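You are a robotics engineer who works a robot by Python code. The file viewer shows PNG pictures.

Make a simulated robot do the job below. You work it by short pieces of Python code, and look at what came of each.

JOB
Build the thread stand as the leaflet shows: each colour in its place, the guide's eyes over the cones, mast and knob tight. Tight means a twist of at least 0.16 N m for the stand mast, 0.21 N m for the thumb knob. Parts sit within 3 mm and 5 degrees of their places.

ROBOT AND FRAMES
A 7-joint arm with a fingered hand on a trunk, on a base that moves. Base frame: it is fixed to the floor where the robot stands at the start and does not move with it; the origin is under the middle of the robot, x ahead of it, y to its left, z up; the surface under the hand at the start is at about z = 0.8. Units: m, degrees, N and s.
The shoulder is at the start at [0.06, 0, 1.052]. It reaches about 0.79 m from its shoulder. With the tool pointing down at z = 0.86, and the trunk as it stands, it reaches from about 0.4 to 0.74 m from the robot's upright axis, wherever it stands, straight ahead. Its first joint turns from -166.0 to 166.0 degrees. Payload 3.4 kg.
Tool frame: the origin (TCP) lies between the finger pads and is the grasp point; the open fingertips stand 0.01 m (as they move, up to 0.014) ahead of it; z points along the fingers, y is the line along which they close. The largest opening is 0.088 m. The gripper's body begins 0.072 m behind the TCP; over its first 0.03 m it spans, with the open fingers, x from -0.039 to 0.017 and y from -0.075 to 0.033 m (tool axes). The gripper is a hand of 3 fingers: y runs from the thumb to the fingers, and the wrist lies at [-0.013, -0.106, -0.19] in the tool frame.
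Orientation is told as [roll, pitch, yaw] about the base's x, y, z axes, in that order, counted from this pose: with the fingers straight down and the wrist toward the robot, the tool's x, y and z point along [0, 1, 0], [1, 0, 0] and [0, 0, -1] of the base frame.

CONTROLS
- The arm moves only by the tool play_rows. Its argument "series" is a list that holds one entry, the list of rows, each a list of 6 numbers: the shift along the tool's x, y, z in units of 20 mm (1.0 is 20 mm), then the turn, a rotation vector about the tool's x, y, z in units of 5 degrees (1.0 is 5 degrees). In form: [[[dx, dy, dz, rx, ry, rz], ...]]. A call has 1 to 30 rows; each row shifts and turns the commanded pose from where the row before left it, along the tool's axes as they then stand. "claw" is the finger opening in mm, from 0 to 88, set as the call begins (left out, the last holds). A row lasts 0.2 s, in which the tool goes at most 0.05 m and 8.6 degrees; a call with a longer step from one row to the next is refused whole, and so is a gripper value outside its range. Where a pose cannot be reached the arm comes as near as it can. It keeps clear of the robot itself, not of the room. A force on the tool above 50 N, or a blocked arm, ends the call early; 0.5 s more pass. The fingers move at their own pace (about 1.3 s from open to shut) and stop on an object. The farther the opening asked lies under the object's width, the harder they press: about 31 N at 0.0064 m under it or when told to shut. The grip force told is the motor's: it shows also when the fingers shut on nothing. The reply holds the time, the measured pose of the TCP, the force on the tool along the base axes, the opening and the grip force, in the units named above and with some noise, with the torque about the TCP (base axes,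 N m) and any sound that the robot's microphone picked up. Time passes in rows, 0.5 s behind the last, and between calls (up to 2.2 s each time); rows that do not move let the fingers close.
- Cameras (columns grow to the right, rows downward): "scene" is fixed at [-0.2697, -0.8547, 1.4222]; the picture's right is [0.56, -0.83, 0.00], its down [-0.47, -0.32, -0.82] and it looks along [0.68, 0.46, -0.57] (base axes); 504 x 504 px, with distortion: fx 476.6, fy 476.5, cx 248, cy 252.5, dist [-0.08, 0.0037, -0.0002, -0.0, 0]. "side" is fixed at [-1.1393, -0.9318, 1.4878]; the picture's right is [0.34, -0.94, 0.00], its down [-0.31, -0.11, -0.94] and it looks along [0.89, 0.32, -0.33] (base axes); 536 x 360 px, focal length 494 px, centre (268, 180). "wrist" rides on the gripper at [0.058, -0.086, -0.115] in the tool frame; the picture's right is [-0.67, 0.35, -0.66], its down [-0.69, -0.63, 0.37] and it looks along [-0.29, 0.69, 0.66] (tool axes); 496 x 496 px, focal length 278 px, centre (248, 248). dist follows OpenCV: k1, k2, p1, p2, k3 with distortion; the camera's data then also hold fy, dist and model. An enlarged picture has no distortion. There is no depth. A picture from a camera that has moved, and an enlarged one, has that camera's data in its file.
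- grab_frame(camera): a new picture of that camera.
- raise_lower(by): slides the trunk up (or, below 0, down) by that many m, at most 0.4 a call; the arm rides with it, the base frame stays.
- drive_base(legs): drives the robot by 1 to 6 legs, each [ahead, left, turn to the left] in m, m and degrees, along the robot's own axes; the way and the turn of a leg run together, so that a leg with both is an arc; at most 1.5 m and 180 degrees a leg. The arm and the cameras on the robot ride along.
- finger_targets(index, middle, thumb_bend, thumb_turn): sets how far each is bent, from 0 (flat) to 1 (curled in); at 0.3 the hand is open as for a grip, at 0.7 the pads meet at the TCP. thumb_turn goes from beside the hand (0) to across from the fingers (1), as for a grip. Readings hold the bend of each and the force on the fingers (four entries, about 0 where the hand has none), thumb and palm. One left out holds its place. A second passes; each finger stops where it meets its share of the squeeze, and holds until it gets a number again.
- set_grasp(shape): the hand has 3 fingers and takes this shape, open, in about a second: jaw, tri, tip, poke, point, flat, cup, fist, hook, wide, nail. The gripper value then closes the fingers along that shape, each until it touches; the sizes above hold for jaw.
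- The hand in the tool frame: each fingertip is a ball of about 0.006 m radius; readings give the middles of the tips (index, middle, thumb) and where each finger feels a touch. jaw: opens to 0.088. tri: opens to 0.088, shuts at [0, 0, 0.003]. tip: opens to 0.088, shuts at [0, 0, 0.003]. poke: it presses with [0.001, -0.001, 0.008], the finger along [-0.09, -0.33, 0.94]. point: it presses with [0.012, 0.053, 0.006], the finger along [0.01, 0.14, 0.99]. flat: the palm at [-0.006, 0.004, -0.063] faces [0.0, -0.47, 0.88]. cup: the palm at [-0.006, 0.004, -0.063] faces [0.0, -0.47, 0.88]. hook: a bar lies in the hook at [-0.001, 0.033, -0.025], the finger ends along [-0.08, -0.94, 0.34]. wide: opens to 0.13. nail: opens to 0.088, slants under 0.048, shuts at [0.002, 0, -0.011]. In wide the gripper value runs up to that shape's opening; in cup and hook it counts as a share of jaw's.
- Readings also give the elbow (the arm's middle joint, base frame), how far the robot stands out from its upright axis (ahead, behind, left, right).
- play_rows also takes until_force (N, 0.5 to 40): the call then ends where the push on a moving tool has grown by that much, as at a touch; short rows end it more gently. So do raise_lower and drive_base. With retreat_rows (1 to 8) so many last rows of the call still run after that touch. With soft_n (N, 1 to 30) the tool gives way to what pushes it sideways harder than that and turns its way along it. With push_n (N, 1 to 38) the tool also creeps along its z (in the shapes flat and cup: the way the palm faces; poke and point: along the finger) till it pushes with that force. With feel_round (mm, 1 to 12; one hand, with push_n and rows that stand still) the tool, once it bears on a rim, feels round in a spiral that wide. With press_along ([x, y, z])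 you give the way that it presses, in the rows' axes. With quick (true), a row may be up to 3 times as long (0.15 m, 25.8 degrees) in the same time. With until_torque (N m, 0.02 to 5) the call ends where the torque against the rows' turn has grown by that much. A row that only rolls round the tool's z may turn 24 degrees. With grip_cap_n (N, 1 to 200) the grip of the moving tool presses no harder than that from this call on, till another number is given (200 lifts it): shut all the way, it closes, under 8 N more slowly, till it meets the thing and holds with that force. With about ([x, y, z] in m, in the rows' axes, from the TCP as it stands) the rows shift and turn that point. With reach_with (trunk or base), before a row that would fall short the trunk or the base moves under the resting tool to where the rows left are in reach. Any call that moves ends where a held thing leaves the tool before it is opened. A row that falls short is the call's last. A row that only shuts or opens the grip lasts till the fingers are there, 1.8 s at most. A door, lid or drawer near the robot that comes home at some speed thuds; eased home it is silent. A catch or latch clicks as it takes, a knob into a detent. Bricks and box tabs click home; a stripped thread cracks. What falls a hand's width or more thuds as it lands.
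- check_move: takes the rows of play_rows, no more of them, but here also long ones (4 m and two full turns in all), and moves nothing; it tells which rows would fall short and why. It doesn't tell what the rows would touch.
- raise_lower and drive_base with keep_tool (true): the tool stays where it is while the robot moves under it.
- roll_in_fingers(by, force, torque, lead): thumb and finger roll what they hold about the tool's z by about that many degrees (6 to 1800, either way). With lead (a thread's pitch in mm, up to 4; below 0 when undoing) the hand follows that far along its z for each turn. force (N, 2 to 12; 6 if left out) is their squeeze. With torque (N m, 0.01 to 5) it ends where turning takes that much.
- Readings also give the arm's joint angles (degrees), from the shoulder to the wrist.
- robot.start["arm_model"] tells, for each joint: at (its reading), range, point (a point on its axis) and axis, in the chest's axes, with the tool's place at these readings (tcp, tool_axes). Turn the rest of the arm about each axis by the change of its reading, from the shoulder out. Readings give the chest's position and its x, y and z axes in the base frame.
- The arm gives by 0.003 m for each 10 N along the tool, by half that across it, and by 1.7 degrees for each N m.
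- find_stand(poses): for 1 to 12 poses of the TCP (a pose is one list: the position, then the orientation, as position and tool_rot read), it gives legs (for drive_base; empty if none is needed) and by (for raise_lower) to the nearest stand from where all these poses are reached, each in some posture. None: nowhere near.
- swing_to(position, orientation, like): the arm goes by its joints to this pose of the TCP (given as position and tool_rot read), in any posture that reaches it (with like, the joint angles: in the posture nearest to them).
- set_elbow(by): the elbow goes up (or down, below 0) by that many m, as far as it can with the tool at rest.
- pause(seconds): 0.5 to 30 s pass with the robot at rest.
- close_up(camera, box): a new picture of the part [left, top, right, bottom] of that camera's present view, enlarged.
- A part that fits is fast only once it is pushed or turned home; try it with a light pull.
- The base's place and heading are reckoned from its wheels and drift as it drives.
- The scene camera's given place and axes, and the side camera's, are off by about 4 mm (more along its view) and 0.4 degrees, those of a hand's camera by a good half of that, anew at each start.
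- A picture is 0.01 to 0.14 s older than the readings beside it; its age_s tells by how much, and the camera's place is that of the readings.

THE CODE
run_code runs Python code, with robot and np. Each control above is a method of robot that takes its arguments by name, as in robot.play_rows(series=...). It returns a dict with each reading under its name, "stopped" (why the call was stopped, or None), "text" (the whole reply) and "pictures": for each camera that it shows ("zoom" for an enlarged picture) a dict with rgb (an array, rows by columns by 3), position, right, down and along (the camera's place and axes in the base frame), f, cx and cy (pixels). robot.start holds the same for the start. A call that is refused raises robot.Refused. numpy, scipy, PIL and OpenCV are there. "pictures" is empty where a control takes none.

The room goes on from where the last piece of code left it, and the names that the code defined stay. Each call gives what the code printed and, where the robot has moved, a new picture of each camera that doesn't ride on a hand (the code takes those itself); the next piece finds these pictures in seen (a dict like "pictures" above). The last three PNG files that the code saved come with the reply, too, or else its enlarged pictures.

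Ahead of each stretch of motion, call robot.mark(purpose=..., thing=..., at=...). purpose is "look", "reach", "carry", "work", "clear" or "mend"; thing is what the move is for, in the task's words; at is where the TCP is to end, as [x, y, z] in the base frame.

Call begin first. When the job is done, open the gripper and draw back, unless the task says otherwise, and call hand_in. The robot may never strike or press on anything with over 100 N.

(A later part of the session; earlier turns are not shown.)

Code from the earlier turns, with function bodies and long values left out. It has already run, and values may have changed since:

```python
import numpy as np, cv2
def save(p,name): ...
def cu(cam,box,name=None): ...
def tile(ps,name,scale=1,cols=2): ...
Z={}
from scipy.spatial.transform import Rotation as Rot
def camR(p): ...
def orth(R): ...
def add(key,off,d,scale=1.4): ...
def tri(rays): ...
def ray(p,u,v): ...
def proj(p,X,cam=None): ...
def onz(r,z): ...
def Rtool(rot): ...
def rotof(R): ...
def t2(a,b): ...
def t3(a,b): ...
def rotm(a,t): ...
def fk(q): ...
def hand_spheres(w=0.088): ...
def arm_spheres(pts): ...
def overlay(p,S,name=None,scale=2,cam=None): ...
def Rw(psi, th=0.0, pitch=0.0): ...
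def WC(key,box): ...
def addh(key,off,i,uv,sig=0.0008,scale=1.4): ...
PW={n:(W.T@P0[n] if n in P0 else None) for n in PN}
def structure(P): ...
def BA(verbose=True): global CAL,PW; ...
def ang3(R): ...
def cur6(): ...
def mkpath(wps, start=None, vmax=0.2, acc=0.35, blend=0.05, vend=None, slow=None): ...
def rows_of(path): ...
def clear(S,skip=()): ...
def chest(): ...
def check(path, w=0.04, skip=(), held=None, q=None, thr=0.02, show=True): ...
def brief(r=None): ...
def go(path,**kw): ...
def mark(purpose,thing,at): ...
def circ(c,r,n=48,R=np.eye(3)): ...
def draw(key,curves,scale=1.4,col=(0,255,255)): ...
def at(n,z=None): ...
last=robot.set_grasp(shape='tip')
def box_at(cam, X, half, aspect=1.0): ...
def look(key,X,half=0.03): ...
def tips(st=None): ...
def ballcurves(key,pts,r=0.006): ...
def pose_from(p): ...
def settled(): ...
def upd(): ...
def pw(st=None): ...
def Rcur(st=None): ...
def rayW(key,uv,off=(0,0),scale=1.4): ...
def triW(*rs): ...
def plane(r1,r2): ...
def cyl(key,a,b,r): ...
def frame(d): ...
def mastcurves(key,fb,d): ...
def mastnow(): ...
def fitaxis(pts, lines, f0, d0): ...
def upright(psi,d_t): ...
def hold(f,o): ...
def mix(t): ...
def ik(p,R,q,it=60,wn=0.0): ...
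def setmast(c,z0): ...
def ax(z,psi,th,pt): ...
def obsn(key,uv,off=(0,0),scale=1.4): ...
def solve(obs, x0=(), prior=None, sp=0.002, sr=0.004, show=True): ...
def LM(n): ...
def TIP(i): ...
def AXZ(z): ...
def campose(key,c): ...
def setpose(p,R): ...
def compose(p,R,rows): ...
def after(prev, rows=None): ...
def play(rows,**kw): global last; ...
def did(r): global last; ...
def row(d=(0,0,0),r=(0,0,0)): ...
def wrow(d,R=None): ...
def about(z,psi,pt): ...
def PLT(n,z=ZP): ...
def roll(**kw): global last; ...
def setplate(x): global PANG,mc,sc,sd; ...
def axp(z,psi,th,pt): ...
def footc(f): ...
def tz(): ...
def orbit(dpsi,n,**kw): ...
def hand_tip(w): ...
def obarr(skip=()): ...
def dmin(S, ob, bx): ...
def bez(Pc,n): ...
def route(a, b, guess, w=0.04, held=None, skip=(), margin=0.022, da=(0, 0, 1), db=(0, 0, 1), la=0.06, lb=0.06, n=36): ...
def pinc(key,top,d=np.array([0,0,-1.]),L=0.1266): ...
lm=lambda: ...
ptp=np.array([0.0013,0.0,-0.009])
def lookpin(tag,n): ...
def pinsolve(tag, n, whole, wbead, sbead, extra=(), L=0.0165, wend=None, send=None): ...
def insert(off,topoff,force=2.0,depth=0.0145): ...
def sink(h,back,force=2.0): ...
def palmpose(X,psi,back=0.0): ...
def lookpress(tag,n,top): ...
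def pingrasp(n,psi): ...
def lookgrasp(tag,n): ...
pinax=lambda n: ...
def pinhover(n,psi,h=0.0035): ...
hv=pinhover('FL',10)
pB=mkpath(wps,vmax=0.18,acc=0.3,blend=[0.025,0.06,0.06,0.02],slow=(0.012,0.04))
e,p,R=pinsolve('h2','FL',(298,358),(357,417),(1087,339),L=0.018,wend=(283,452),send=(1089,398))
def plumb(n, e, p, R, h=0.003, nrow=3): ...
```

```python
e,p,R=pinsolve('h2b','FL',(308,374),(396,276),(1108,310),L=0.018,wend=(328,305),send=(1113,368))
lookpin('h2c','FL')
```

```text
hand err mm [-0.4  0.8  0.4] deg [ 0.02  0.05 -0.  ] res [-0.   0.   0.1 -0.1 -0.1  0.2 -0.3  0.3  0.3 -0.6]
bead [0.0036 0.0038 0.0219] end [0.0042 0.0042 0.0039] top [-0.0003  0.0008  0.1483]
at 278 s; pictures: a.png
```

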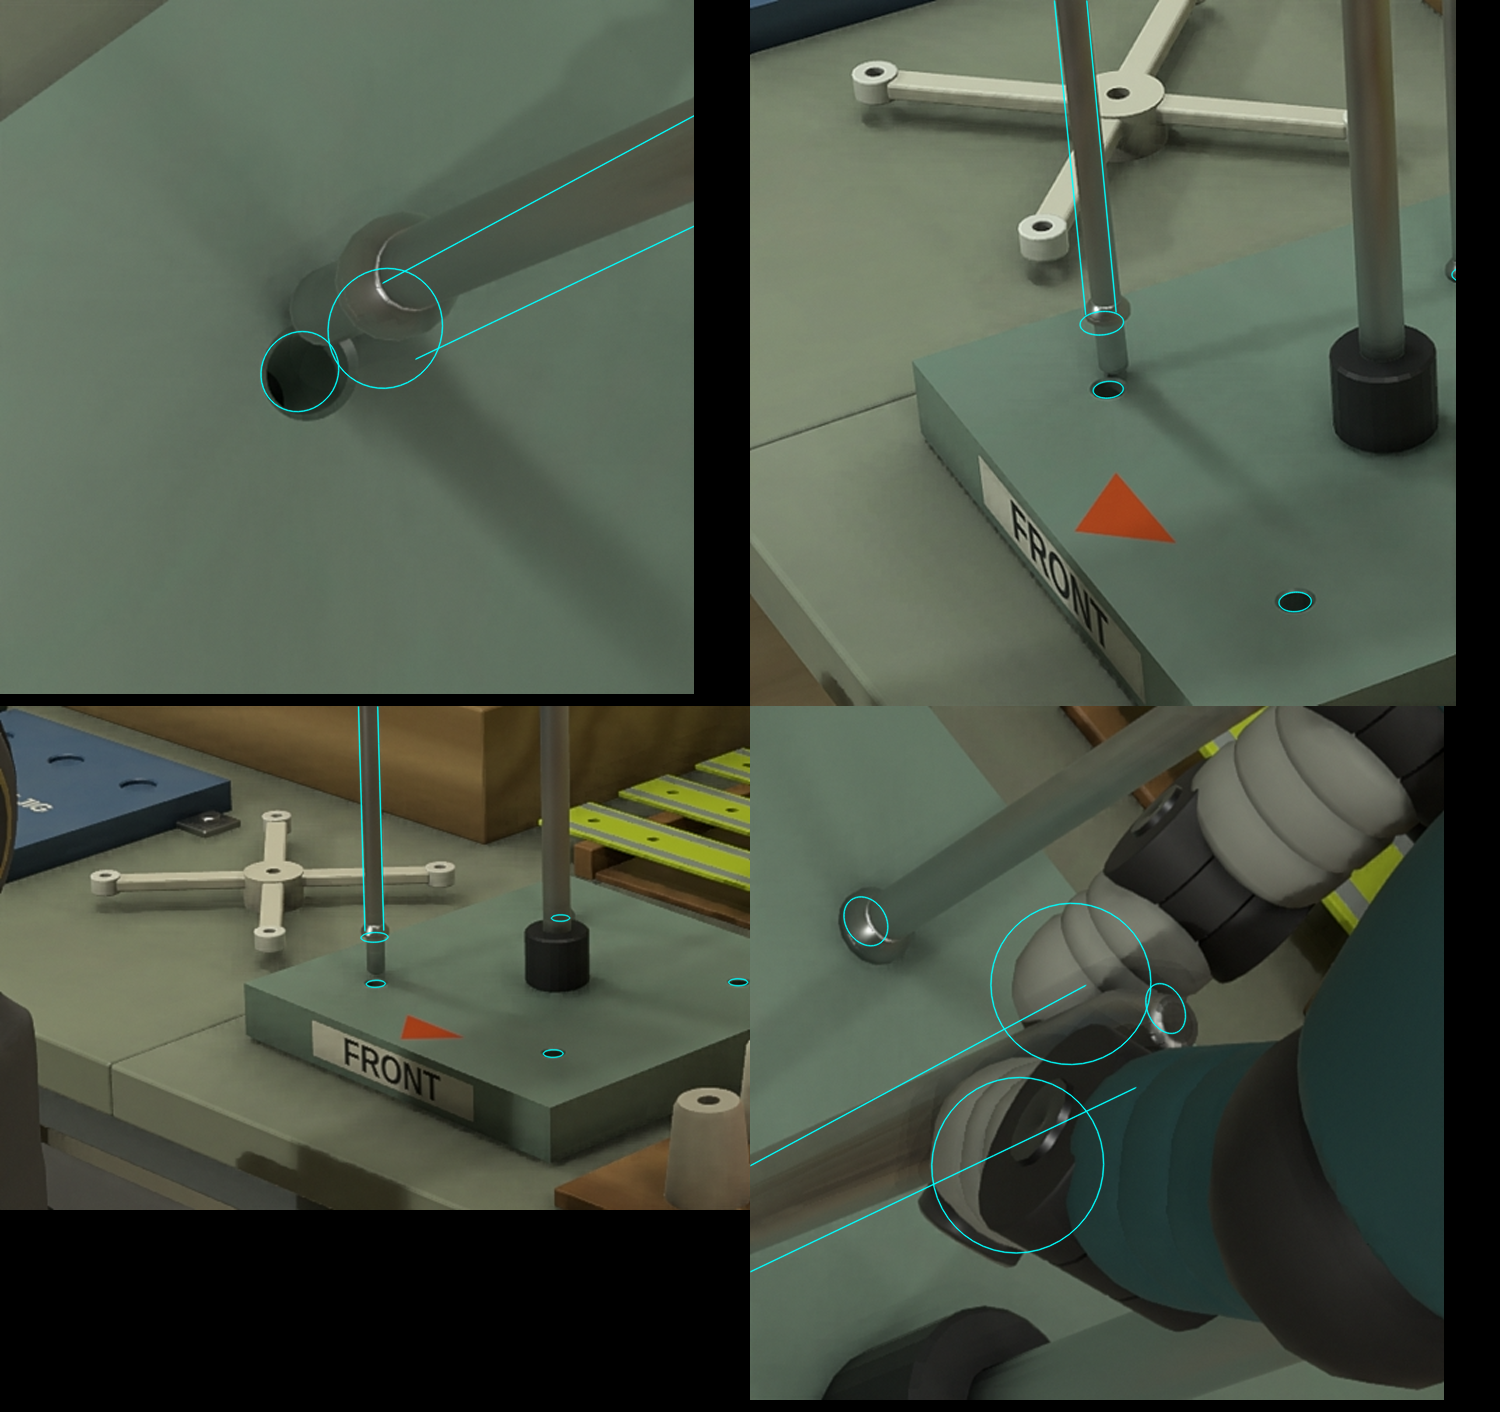

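```python
setpose(p,R); d=np.array([-e[0],-e[1],0.002-e[2]]); play([wrow(d/3)]*3+[row()]*2); lookpin('h2d','FL')
```

```text
t 279.3 stop None pose [ 0.4366 -0.0801  0.9631] [10.1  1.6 -3.7] F [0.1 0.3 0.1] T [-0.    0.01  0.04] w 0.0002 gf 3.3 q [-12.3, 3.5, 13.2, 124.4, -37.4, 14.8, 48.6] chestz 1.0497
    mean force: [-0.21, 0.12, -0.64]
    finger forces: [3.4, 0.0, 0.0, 0.0, 3.4, 0.1]
    fingertips: [[0.0004, 0.007, 0.0039], [-0.0069, -0.0036, -0.046], [0.0004, -0.0085, 0.0028]]
    touch: [[-0.0005, 0.0031, 0.0036], -, [-0.0001, -0.0051, 0.0033]]
    joints allow a turn about the tool's z of: [160.0, 0.0]
    meas-believed mm [-0.6 -0.1  2. ] reading-believed [ 0.3 -0.3  1. ] deg [ 0.5  0.3 -0.2]
at 279 s; pictures: scene, side, a.png
```

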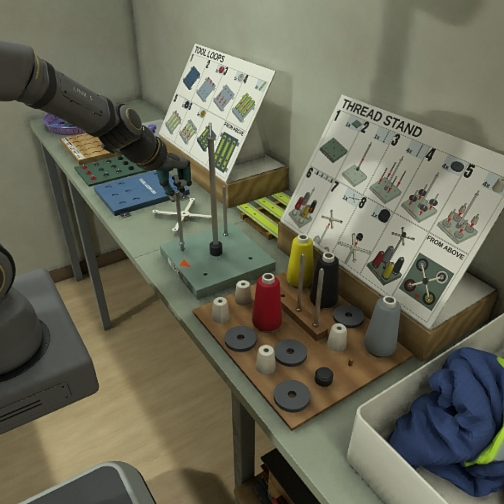

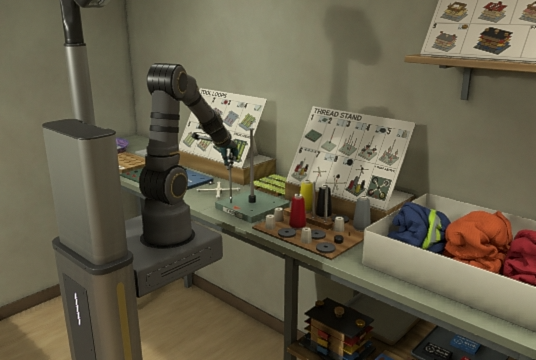

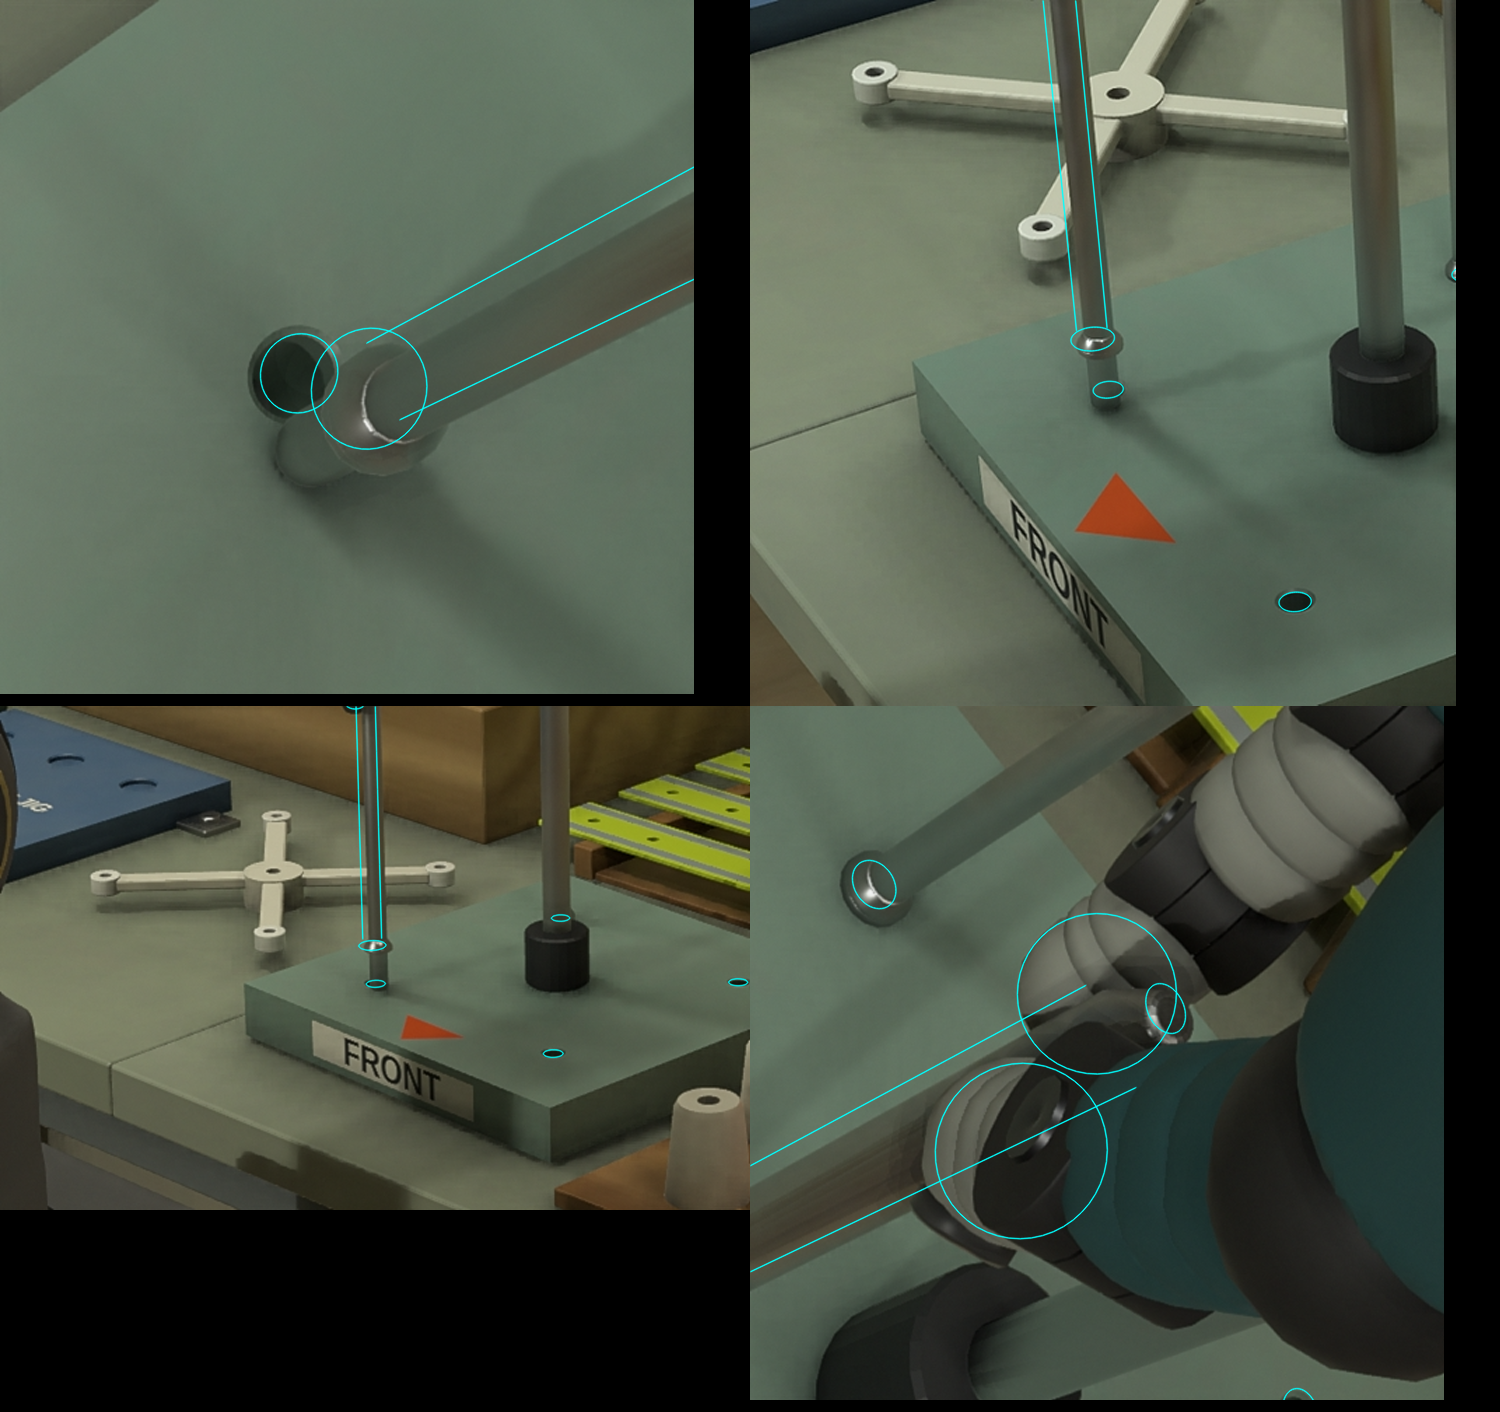

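```python
e,p,R=pinsolve('h2d','FL',(296,374),(385,410),(1100,346),L=0.018,wend=(313,450),send=(1105,402))
setpose(p,R); d=np.array([-e[0],-e[1],0.002-e[2]]); play([wrow(d/3)]*3+[row()]*2); lookpin('h2e','FL')
```

```text
hand err mm [ 0.6 -0.3 -0.4] deg [0.   0.02 0.01] res [-0.1  0.   0.1 -0.1 -0.2 -0.   0.1  0.   0.1  0.3]
bead [-0.0041 -0.0063  0.019 ] end [-0.0042 -0.0068  0.001 ] top [-0.0039 -0.0037  0.146 ]
t 280.9 stop None pose [ 0.4414 -0.0736  0.9636] [10.1  1.6 -3.7] F [ 0.  -0.5 -0.7] T [ 0.01 -0.04  0.02] w 0.0002 gf 3.9 q [-13.1, 4.7, 13.3, 122.8, -38.7, 15.6, 50.2] chestz 1.0497
    mean force: [0.08, -0.1, -0.57]
    finger forces: [4.8, 0.0, 0.0, 0.0, 4.8, 0.0]
    fingertips: [[0.0004, 0.007, 0.0039], [-0.0069, -0.0036, -0.046], [-0.0001, -0.0087, 0.0032]]
    touch: [[0.0001, 0.003, 0.0037], -, [0.0001, -0.0049, 0.0028]]
    joints allow a turn about the tool's z of: [160.0, 0.0]
    meas-believed mm [-1.2  0.9  0.4] reading-believed [-1.3  1.1  1.6] deg [ 0.4  0.2 -0.2]
at 281 s; pictures: scene, side, a.png
```

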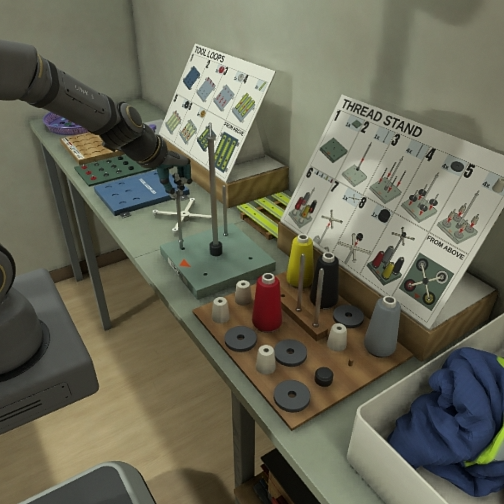

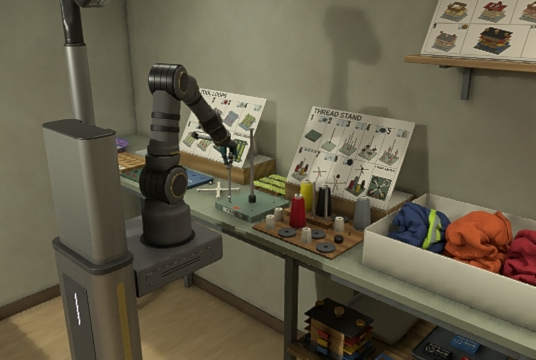

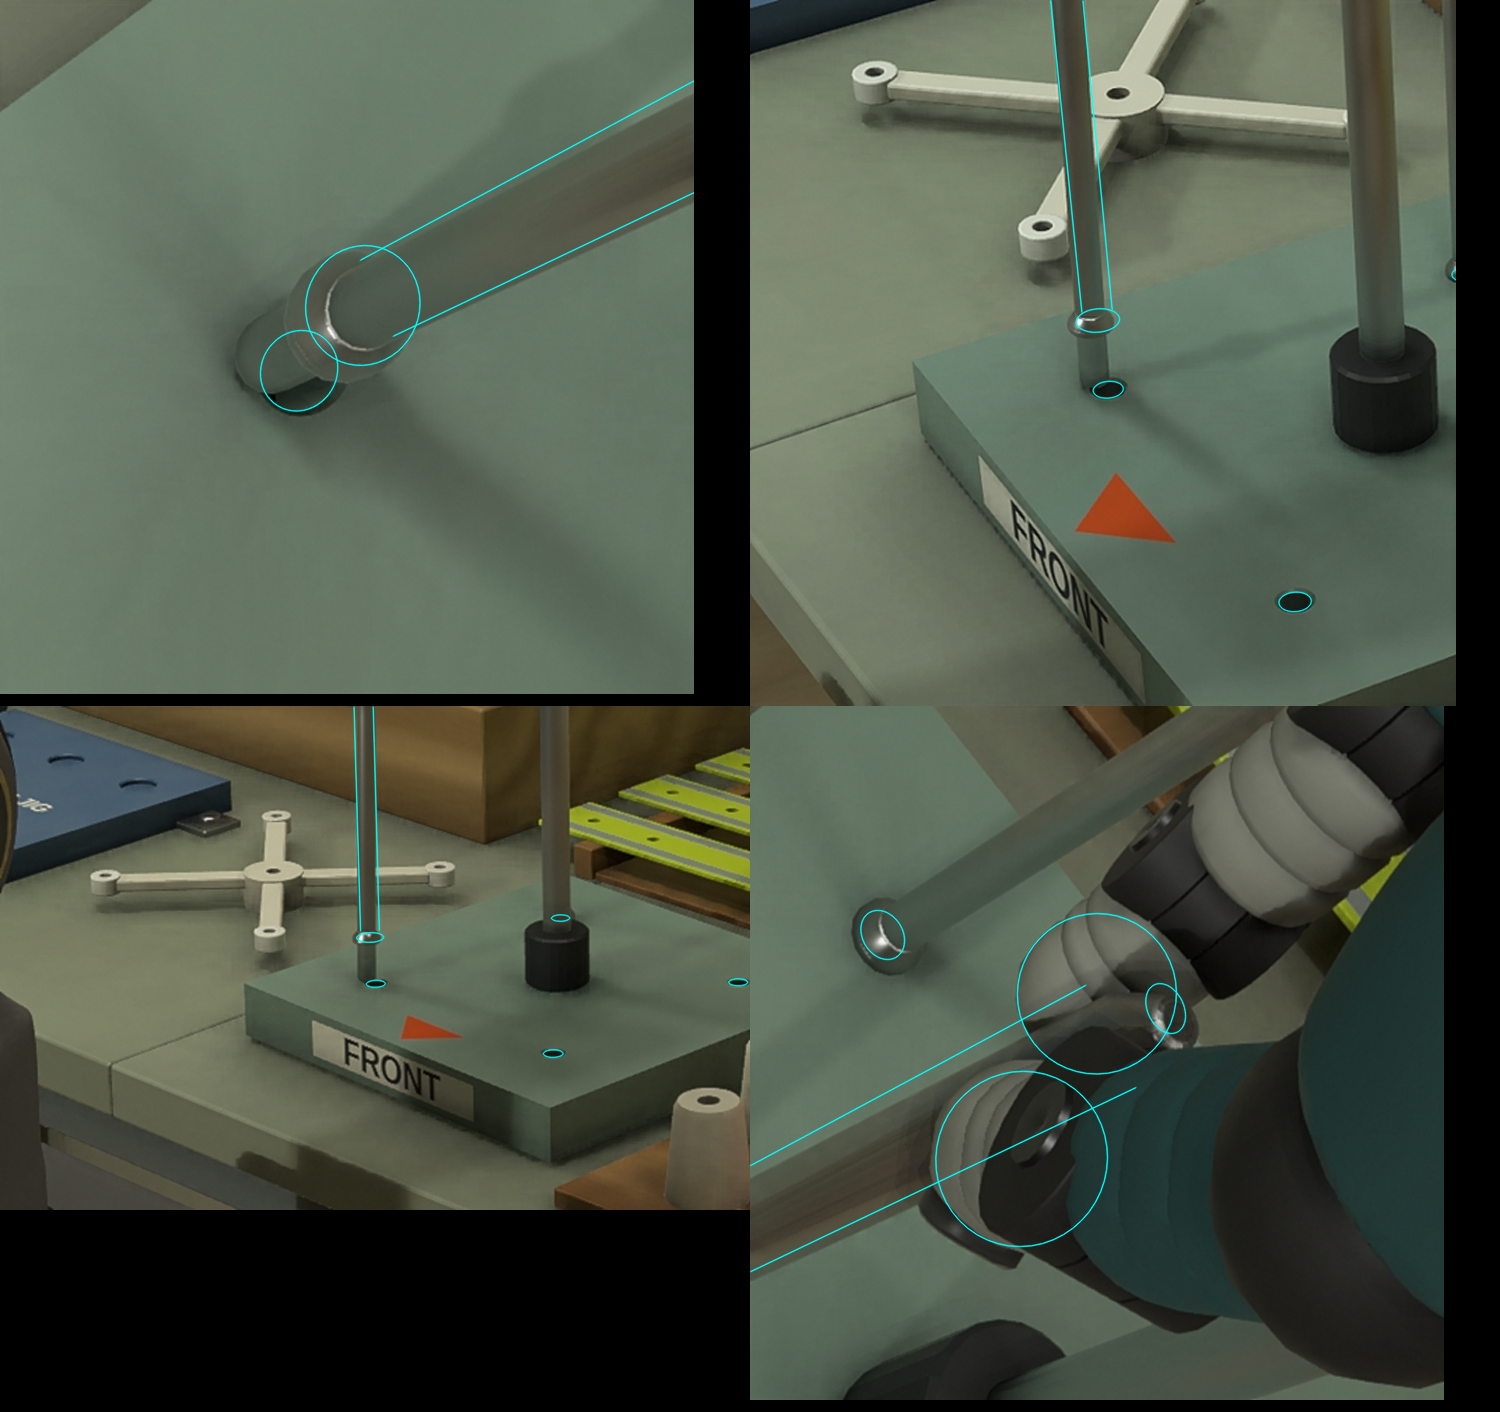

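```python
ims=[]
for i in range(6):
    r=robot.pause(seconds=0.5); print(r['clock'],r['finger forces'],r['gripper_force'],r['bend'],r['fingertips'])
    look('w_t%d'%i,PW['FL']+[0,0,0.012],0.02); ims.append(Z['w_t%d'%i])
prev=dict(last); last=r; after(prev,[row()])
tile(ims,'a.png',cols=3)
```

```text
281.4 [4.8, 0.1, 0.0, 0.0, 4.8, 0.0] 5.2 [0.66, 0.98, 0.69, 1.0] [[0.0004, 0.007, 0.0039], [-0.0062, -0.0026, -0.0461], [-0.0001, -0.0087, 0.0032]]
281.9 [5.5, 0.1, 0.1, 0.0, 5.3, 0.1] 3.3 [0.67, 0.99, 0.69, 1.0] [[0.0026, 0.0063, 0.004], [-0.0062, -0.0026, -0.0461], [-0.0001, -0.0087, 0.0032]]
282.4 [4.1, 0.1, 0.0, 0.0, 3.8, 0.0] 3.1 [0.67, 0.98, 0.69, 1.0] [[0.0005, 0.0075, 0.0034], [-0.007, -0.0028, -0.0467], [-0.0001, -0.0087, 0.0032]]
282.9 [4.1, 0.0, 0.1, 0.1, 3.8, 0.0] 3.2 [0.67, 0.98, 0.69, 1.0] [[0.0005, 0.0075, 0.0034], [-0.0071, -0.0023, -0.045], [-0.0001, -0.0087, 0.0032]]
283.5 [4.1, 0.0, 0.0, 0.0, 3.8, 0.0] 2.6 [0.67, 0.98, 0.69, 1.0] [[0.0005, 0.0075, 0.0034], [-0.0071, -0.0023, -0.045], [-0.0001, -0.0087, 0.0032]]
284.0 [4.0, 0.1, 0.0, 0.0, 3.8, 0.0] 3.2 [0.67, 0.98, 0.69, 1.0] [[0.0005, 0.0075, 0.0034], [-0.0071, -0.0023, -0.045], [-0.0001, -0.0087, 0.0032]]
t 284.0 stop None pose [ 0.4414 -0.0736  0.9636] [10.1  1.6 -3.7] F [-0.2  0.  -0.5] T [0. 0. 0.] w 0.0007 gf 3.2 q [-13.1, 4.7, 13.3, 122.8, -38.7, 15.6, 50.2] chestz 1.0497
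    mean force: [-0.34, 0.18, -0.66]
    finger forces: [4.0, 0.1, 0.0, 0.0, 3.8, 0.0]
    fingertips: [[0.0005, 0.0075, 0.0034], [-0.0071, -0.0023, -0.045], [-0.0001, -0.0087, 0.0032]]
    touch: [[0.0007, 0.0034, 0.0051], -, [0.0, -0.0053, 0.0025]]
    meas-believed mm [-1.2  0.8  0.4] reading-believed [-1.3  1.1  1.6] deg [ 0.4  0.2 -0.2]
at 284 s; pictures: scene, side, a.png
```

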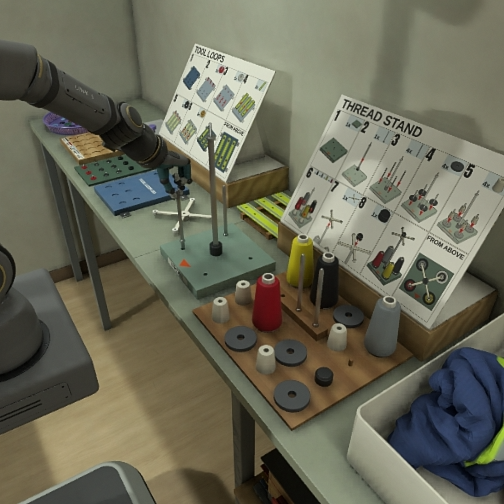

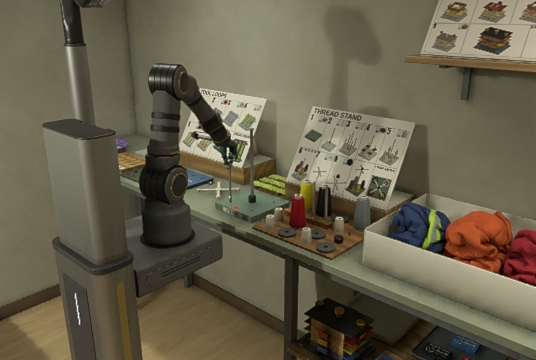

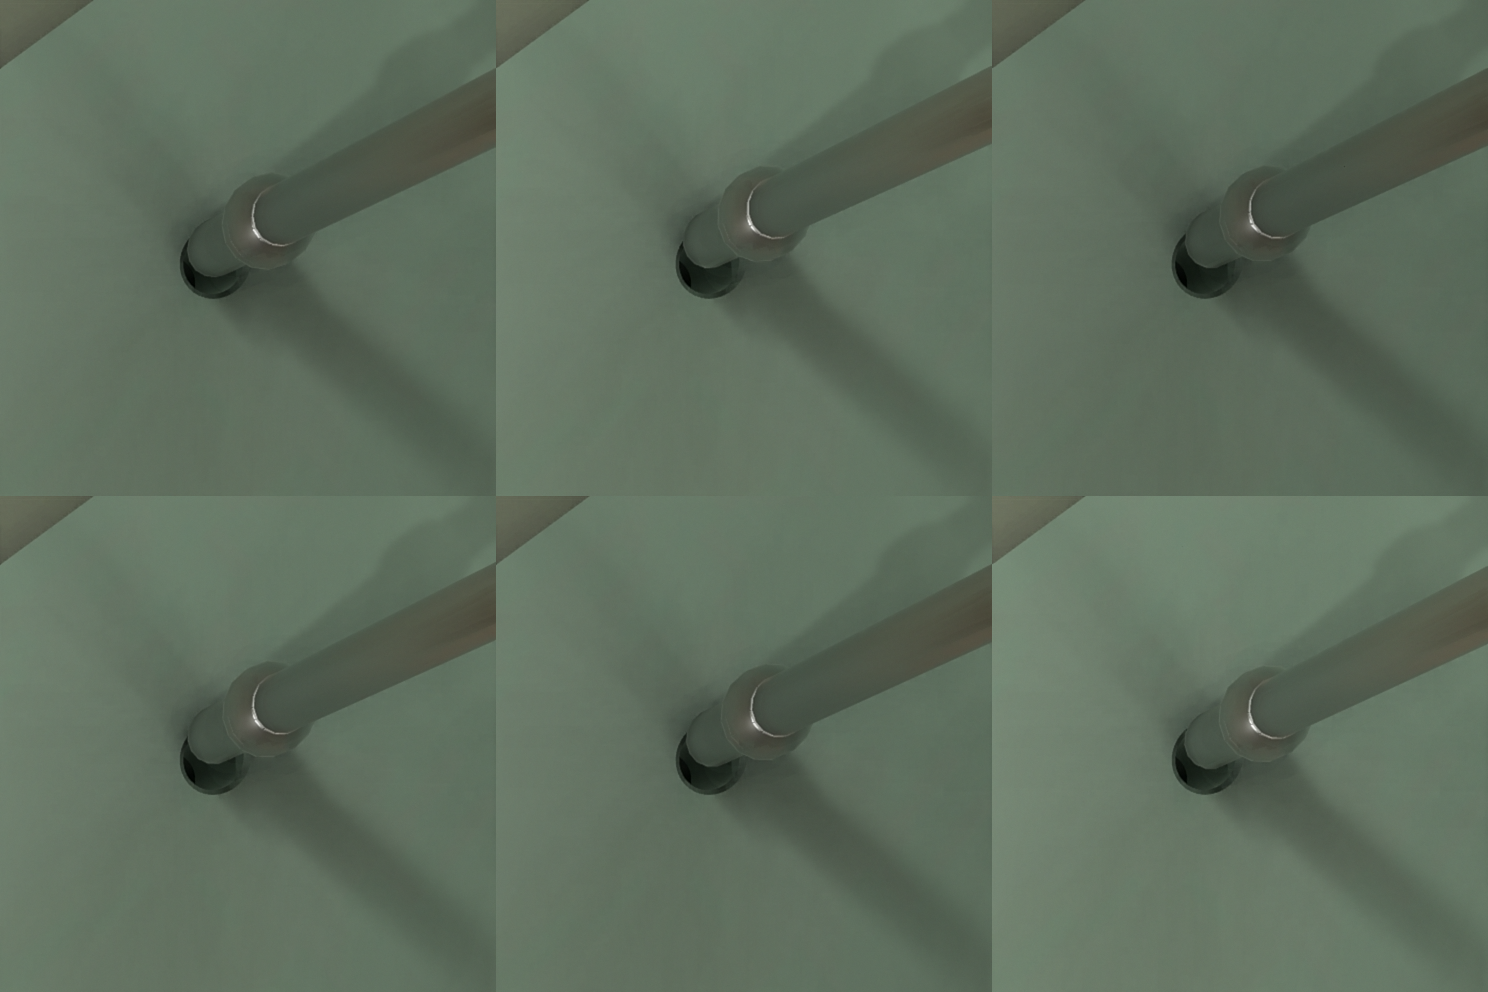

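```python
lookpin('h2f','FL')
```

```text
at 284 s; pictures: a.png
```

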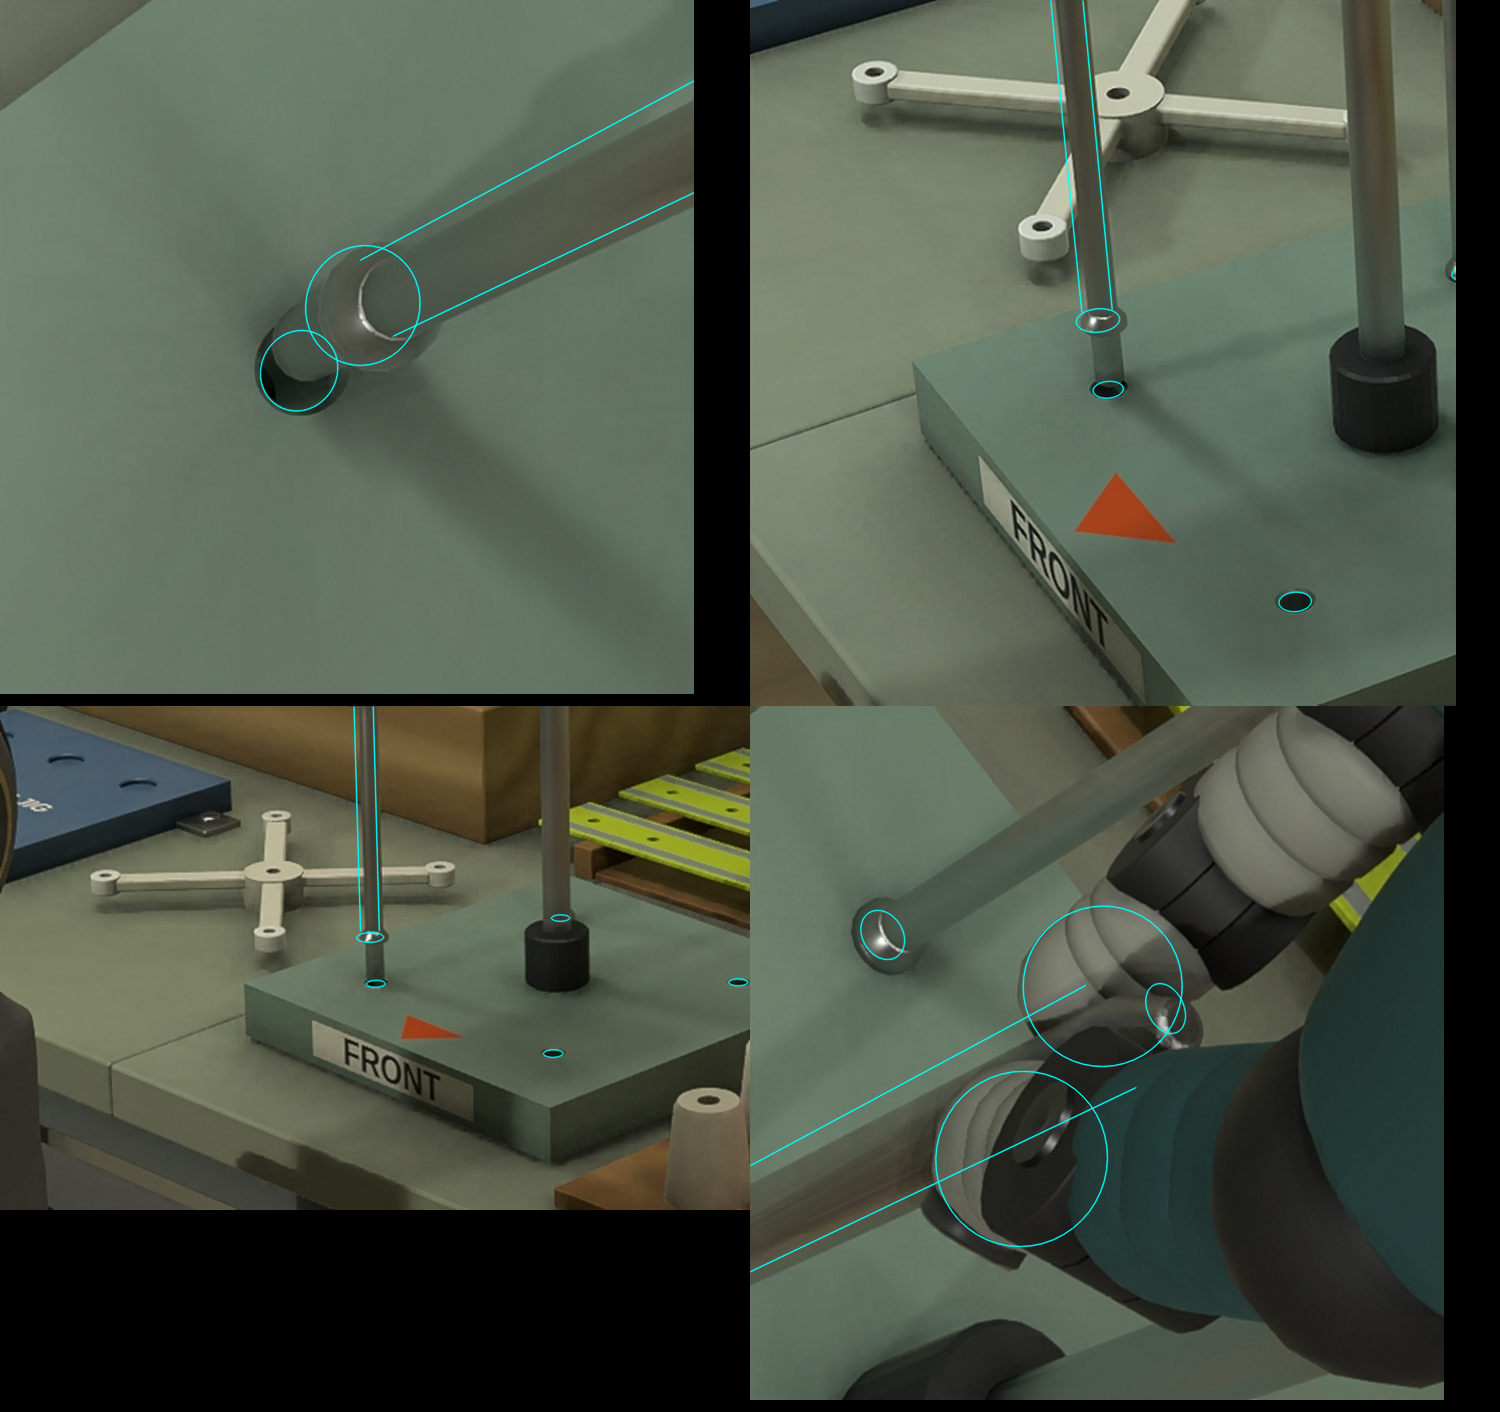

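```python
e,p,R=pinsolve('h2f','FL',(301,371),(380,309),(1104,322),L=0.018,wend=(311,343),send=(1109,379))
setpose(p,R); d=np.array([-e[0],-e[1],0])
z0=pw()[2]; play([wrow(d/3)]*3+[wrow([0,0,-0.001])]*4+[wrow([0,0,-0.0015])]*5,until_force=2.0); print('down',(z0-pw()[2])*1000)
lookpin('h2g','FL')
```

```text
hand err mm [ 0.   0.1 -0. ] deg [ 0.01  0.02 -0.  ] res [-0.   0.   0.  -0.1 -0.1  0.  -0.2  0.4  0.2 -0.1]
bead [0.0013 0.0018 0.0202] end [0.0014 0.0015 0.0022] top [0.0004 0.0032 0.1469]
t 286.7 stop stopped in row 11: the force on the tool changed by as much as was asked; the commanded pose now lies on the row's line, as far along as the tool got pose [ 0.4395 -0.0744  0.958 ] [10.   1.7 -3.6] F [ 0.5 -0.5 -1.7] T [0.01 0.   0.01] w 0.0016 gf 2.5 q [-13.8, 5.3, 12.6, 123.5, -41.8, 14.7, 53.3] chestz 1.0497
    finger forces: [4.2, 0.0, 0.0, 0.0, 3.7, 0.0]
    fingertips: [[0.0005, 0.0075, 0.0034], [-0.0071, -0.0023, -0.045], [0.0005, -0.0089, 0.002]]
    touch: [[0.0005, 0.0029, 0.0034], -, [-0.0009, -0.0045, 0.0027]]
    joints allow a turn about the tool's z of: [160.0, 0.0]
    stopped in row 11: the force on the tool changed by as much as was asked; the commanded pose now lies on the row's line, as far along as the tool got
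    meas-believed mm [-1.2  0.7  0.4] reading-believed [-0.8 -0.4 -1.5] deg [ 0.4  0.2 -0.2]
down 5.658904723978342
at 287 s; pictures: scene, side, a.png
```

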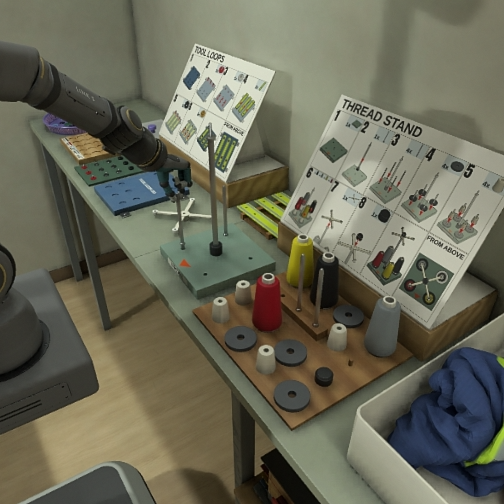

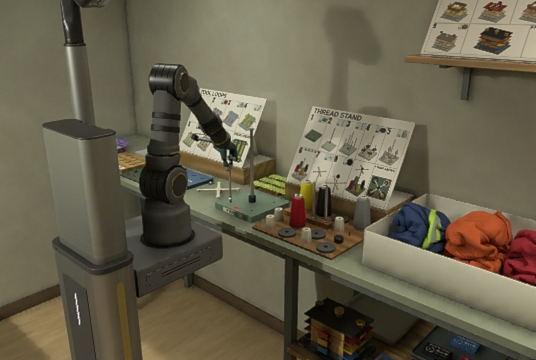

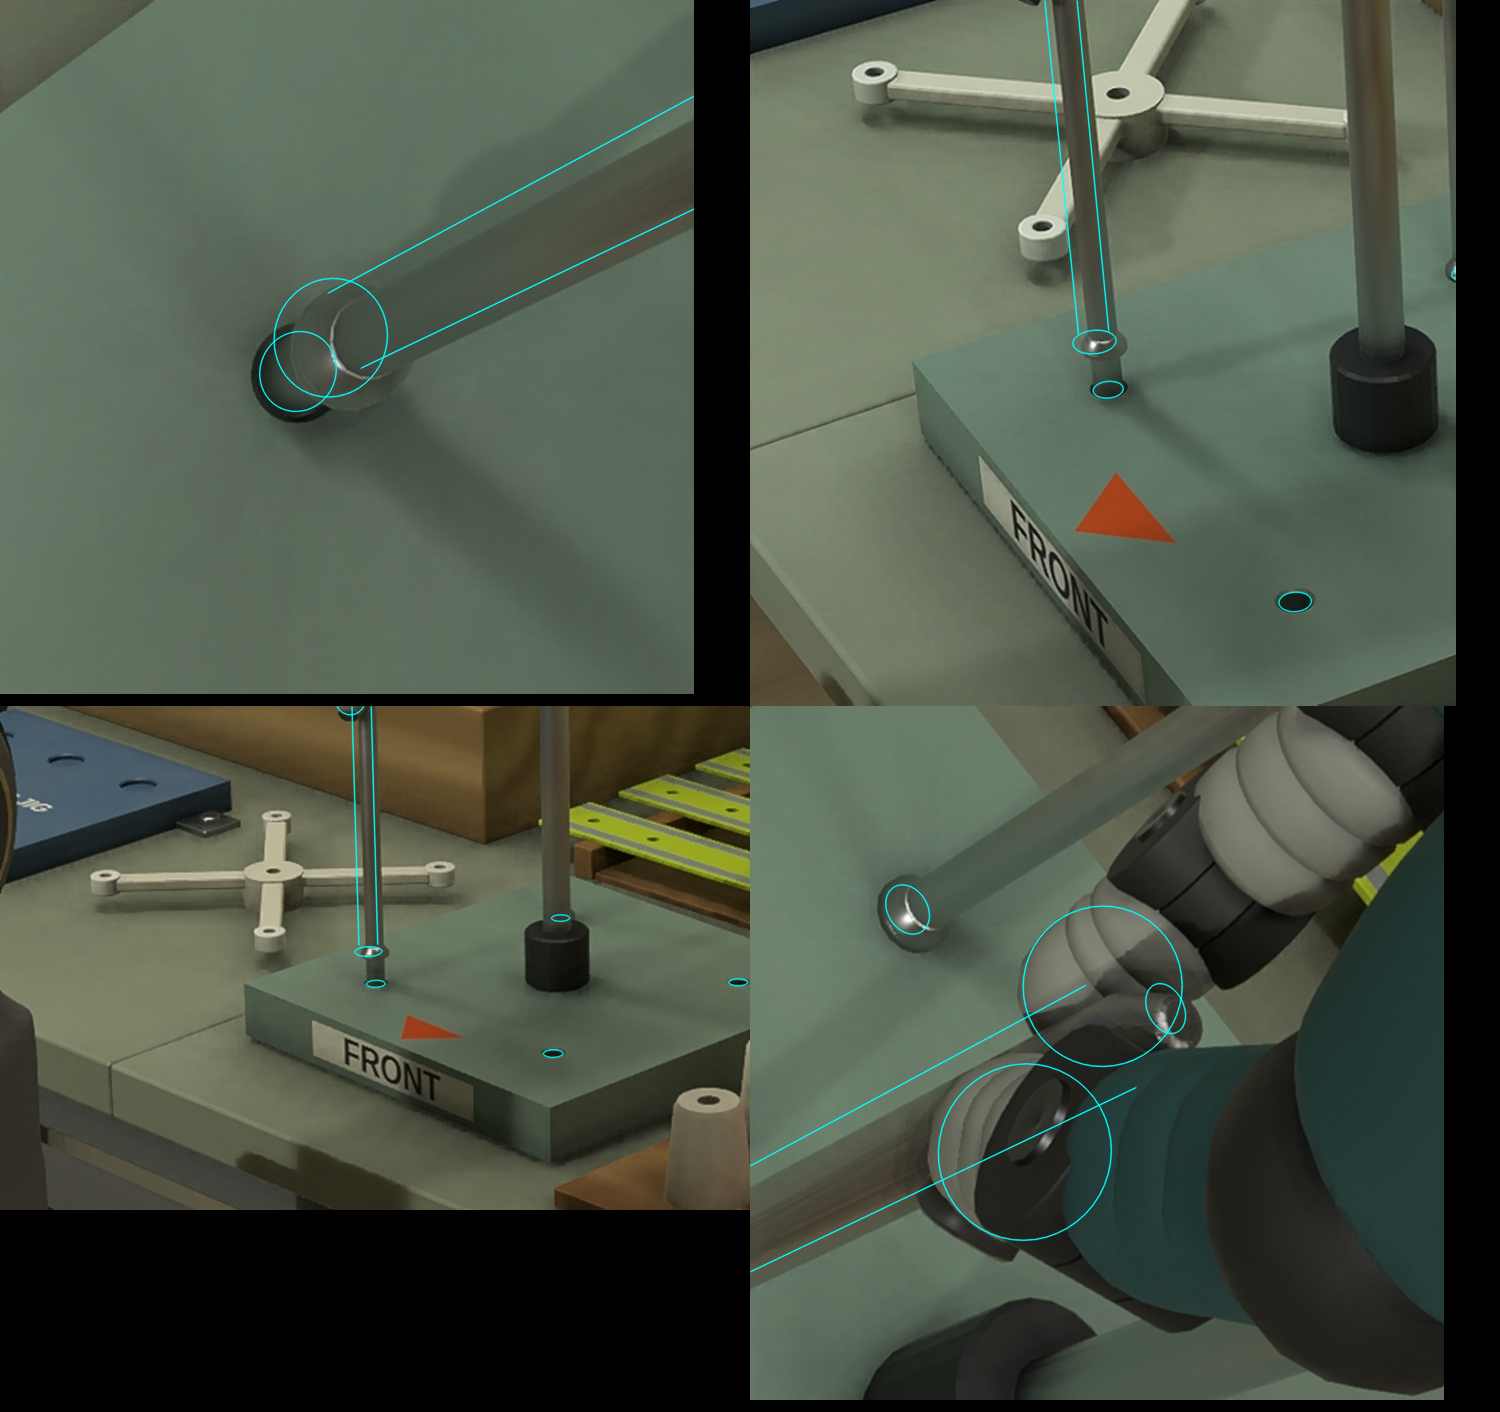

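```python
e,p,R=pinsolve('h2g','FL',(297,376),(352,346),(1105,346),L=0.018)
print(last['text'])
```

```text
hand err mm [ 0.7  0.1 -0.5] deg [ 0.01  0.01 -0.  ] res [-0.1  0.   0.1 -0.  -0.1  0.1]
bead [0.0002 0.0002 0.0138] end [ 0.0003 -0.0002 -0.0042] top [-0.0009  0.0024  0.1408]
clock: 286.7
position: [0.3754, -0.239, 0.9565]
tool_rot: [2.0, -3.9, -12.5]
ft_force: [0.3, -0.7, -1.7]
ft_torque: [0.01, 0.0, 0.01]
gripper_width: 0.0016
gripper_force: 2.5
shape: tip
bend: [0.67, 0.97, 0.68, 1.0]
finger forces: [4.2, 0.0, 0.0, 0.0, 3.7, 0.0]
fingertips: [[0.0005, 0.0075, 0.0034], [-0.0071, -0.0023, -0.045], [0.0005, -0.0089, 0.002]]
touch: [[0.0005, 0.0029, 0.0034], -, [-0.0009, -0.0045, 0.0027]]
joint angles: [-13.8, 5.3, 12.6, 123.5, -41.8, 14.7, 53.3]
elbow: [-0.0077, -0.2534, 1.3037]
joints allow a turn about the tool's z of: [160.0, 0.0]
trunk travel left (down, up): [-0.524, 0.066]
robot x, y, heading: [-0.1216, -0.2237, -22.8]
stands out: [0.495, 0.273, 0.263, 0.265]
chest position: [-0.1191, -0.2253, 1.0497]
chest axes: [[0.921, -0.3897, 0.0004], [0.3897, 0.921, -0.0008], [-0.0001, 0.0009, 1.0]]
stopped in row 11: the force on the tool changed by as much as was asked; the commanded pose now lies on the row's line, as far along as the tool got
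at 287 s; pictures: none, as the robot has not moved
```

```python
setpose(p,R); d=np.array([0.0009,-0.002,-0.0018]); play([wrow(d/2)]*2)
top=PW['FL']+[0,0,0.139]
def atpt(X,pt,psi,th=0,pitch=0): return np.array([*(np.array(X)-Rw(psi,th,pitch)@np.array(pt)),psi,th,pitch])
a=cur6(); b=atpt(top,(0.008,0.001,-0.010),10,0,-18)
pB=np.array([a,a]+[a+(b-a)*s for s in (0.1,0.35,0.65,0.9,1)])
check(pB,w=0.066,thr=0.03); check(np.array([b,palmpose(top-[0,0,0.018],10)]),w=0.066,thr=0.03)
mark('work','pin',palmpose(top-[0,0,0.016],10)); go(pB,claw=66); lookpress('p2','FL',top)
```

```text
t 287.5 stop None pose [ 0.4411 -0.0763  0.9557] [10.   1.7 -3.6] F [0.6 0.2 2.4] T [0.03 0.06 0.  ] w 0.0016 gf 2.7 q [-13.7, 5.4, 12.4, 123.6, -42.0, 14.3, 53.4] chestz 1.0498
    finger forces: [4.4, 0.0, 0.0, 0.0, 4.1, 0.0]
    fingertips: [[0.0005, 0.0075, 0.0034], [-0.0071, -0.0023, -0.045], [0.0005, -0.0089, 0.002]]
    touch: [[0.0001, 0.003, 0.0044], -, [-0.0011, -0.0056, 0.0034]]
    joints allow a turn about the tool's z of: [160.0, 0.0]
    meas-believed mm [-1.5  1.1  1.2] reading-believed [-2.6  1.1  1. ] deg [ 0.5  0.2 -0.3]
rows 6 ikerr 0.0 qend [ -18    3   10  134 -127   18  138] margin 13.0 {'mast': (27, 5)}
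rows 1 ikerr 0.0 qend [  -5   20   23  132 -144   31  151] margin 13.0 {'mast': (26, 0)}
t 290.4 stop None pose [ 0.4439 -0.0833  0.9549] [ 10.   0. -18.] F [ 0.2 -0.3 -0.2] T [ 0.03 -0.04  0.04] w 0.0679 gf 0.1 q [-21.9, 3.1, 5.6, 134.4, -128.1, 17.9, 139.4] chestz 1.0497
    finger forces: [0.0, 0.1, 0.0, 0.0, 0.0, 0.1]
    fingertips: [[0.0, 0.0384, 0.003], [-0.0066, -0.0034, -0.0401], [-0.0003, -0.04, 0.0039]]
    joints allow a turn about the tool's z of: [190.0, 0.0]
    meas-believed mm [-3.1  1.   0.1] reading-believed [-2.2  1.  -0.1] deg [0.3 0.1 0.3]
at 290 s; pictures: scene, side, a.png
```

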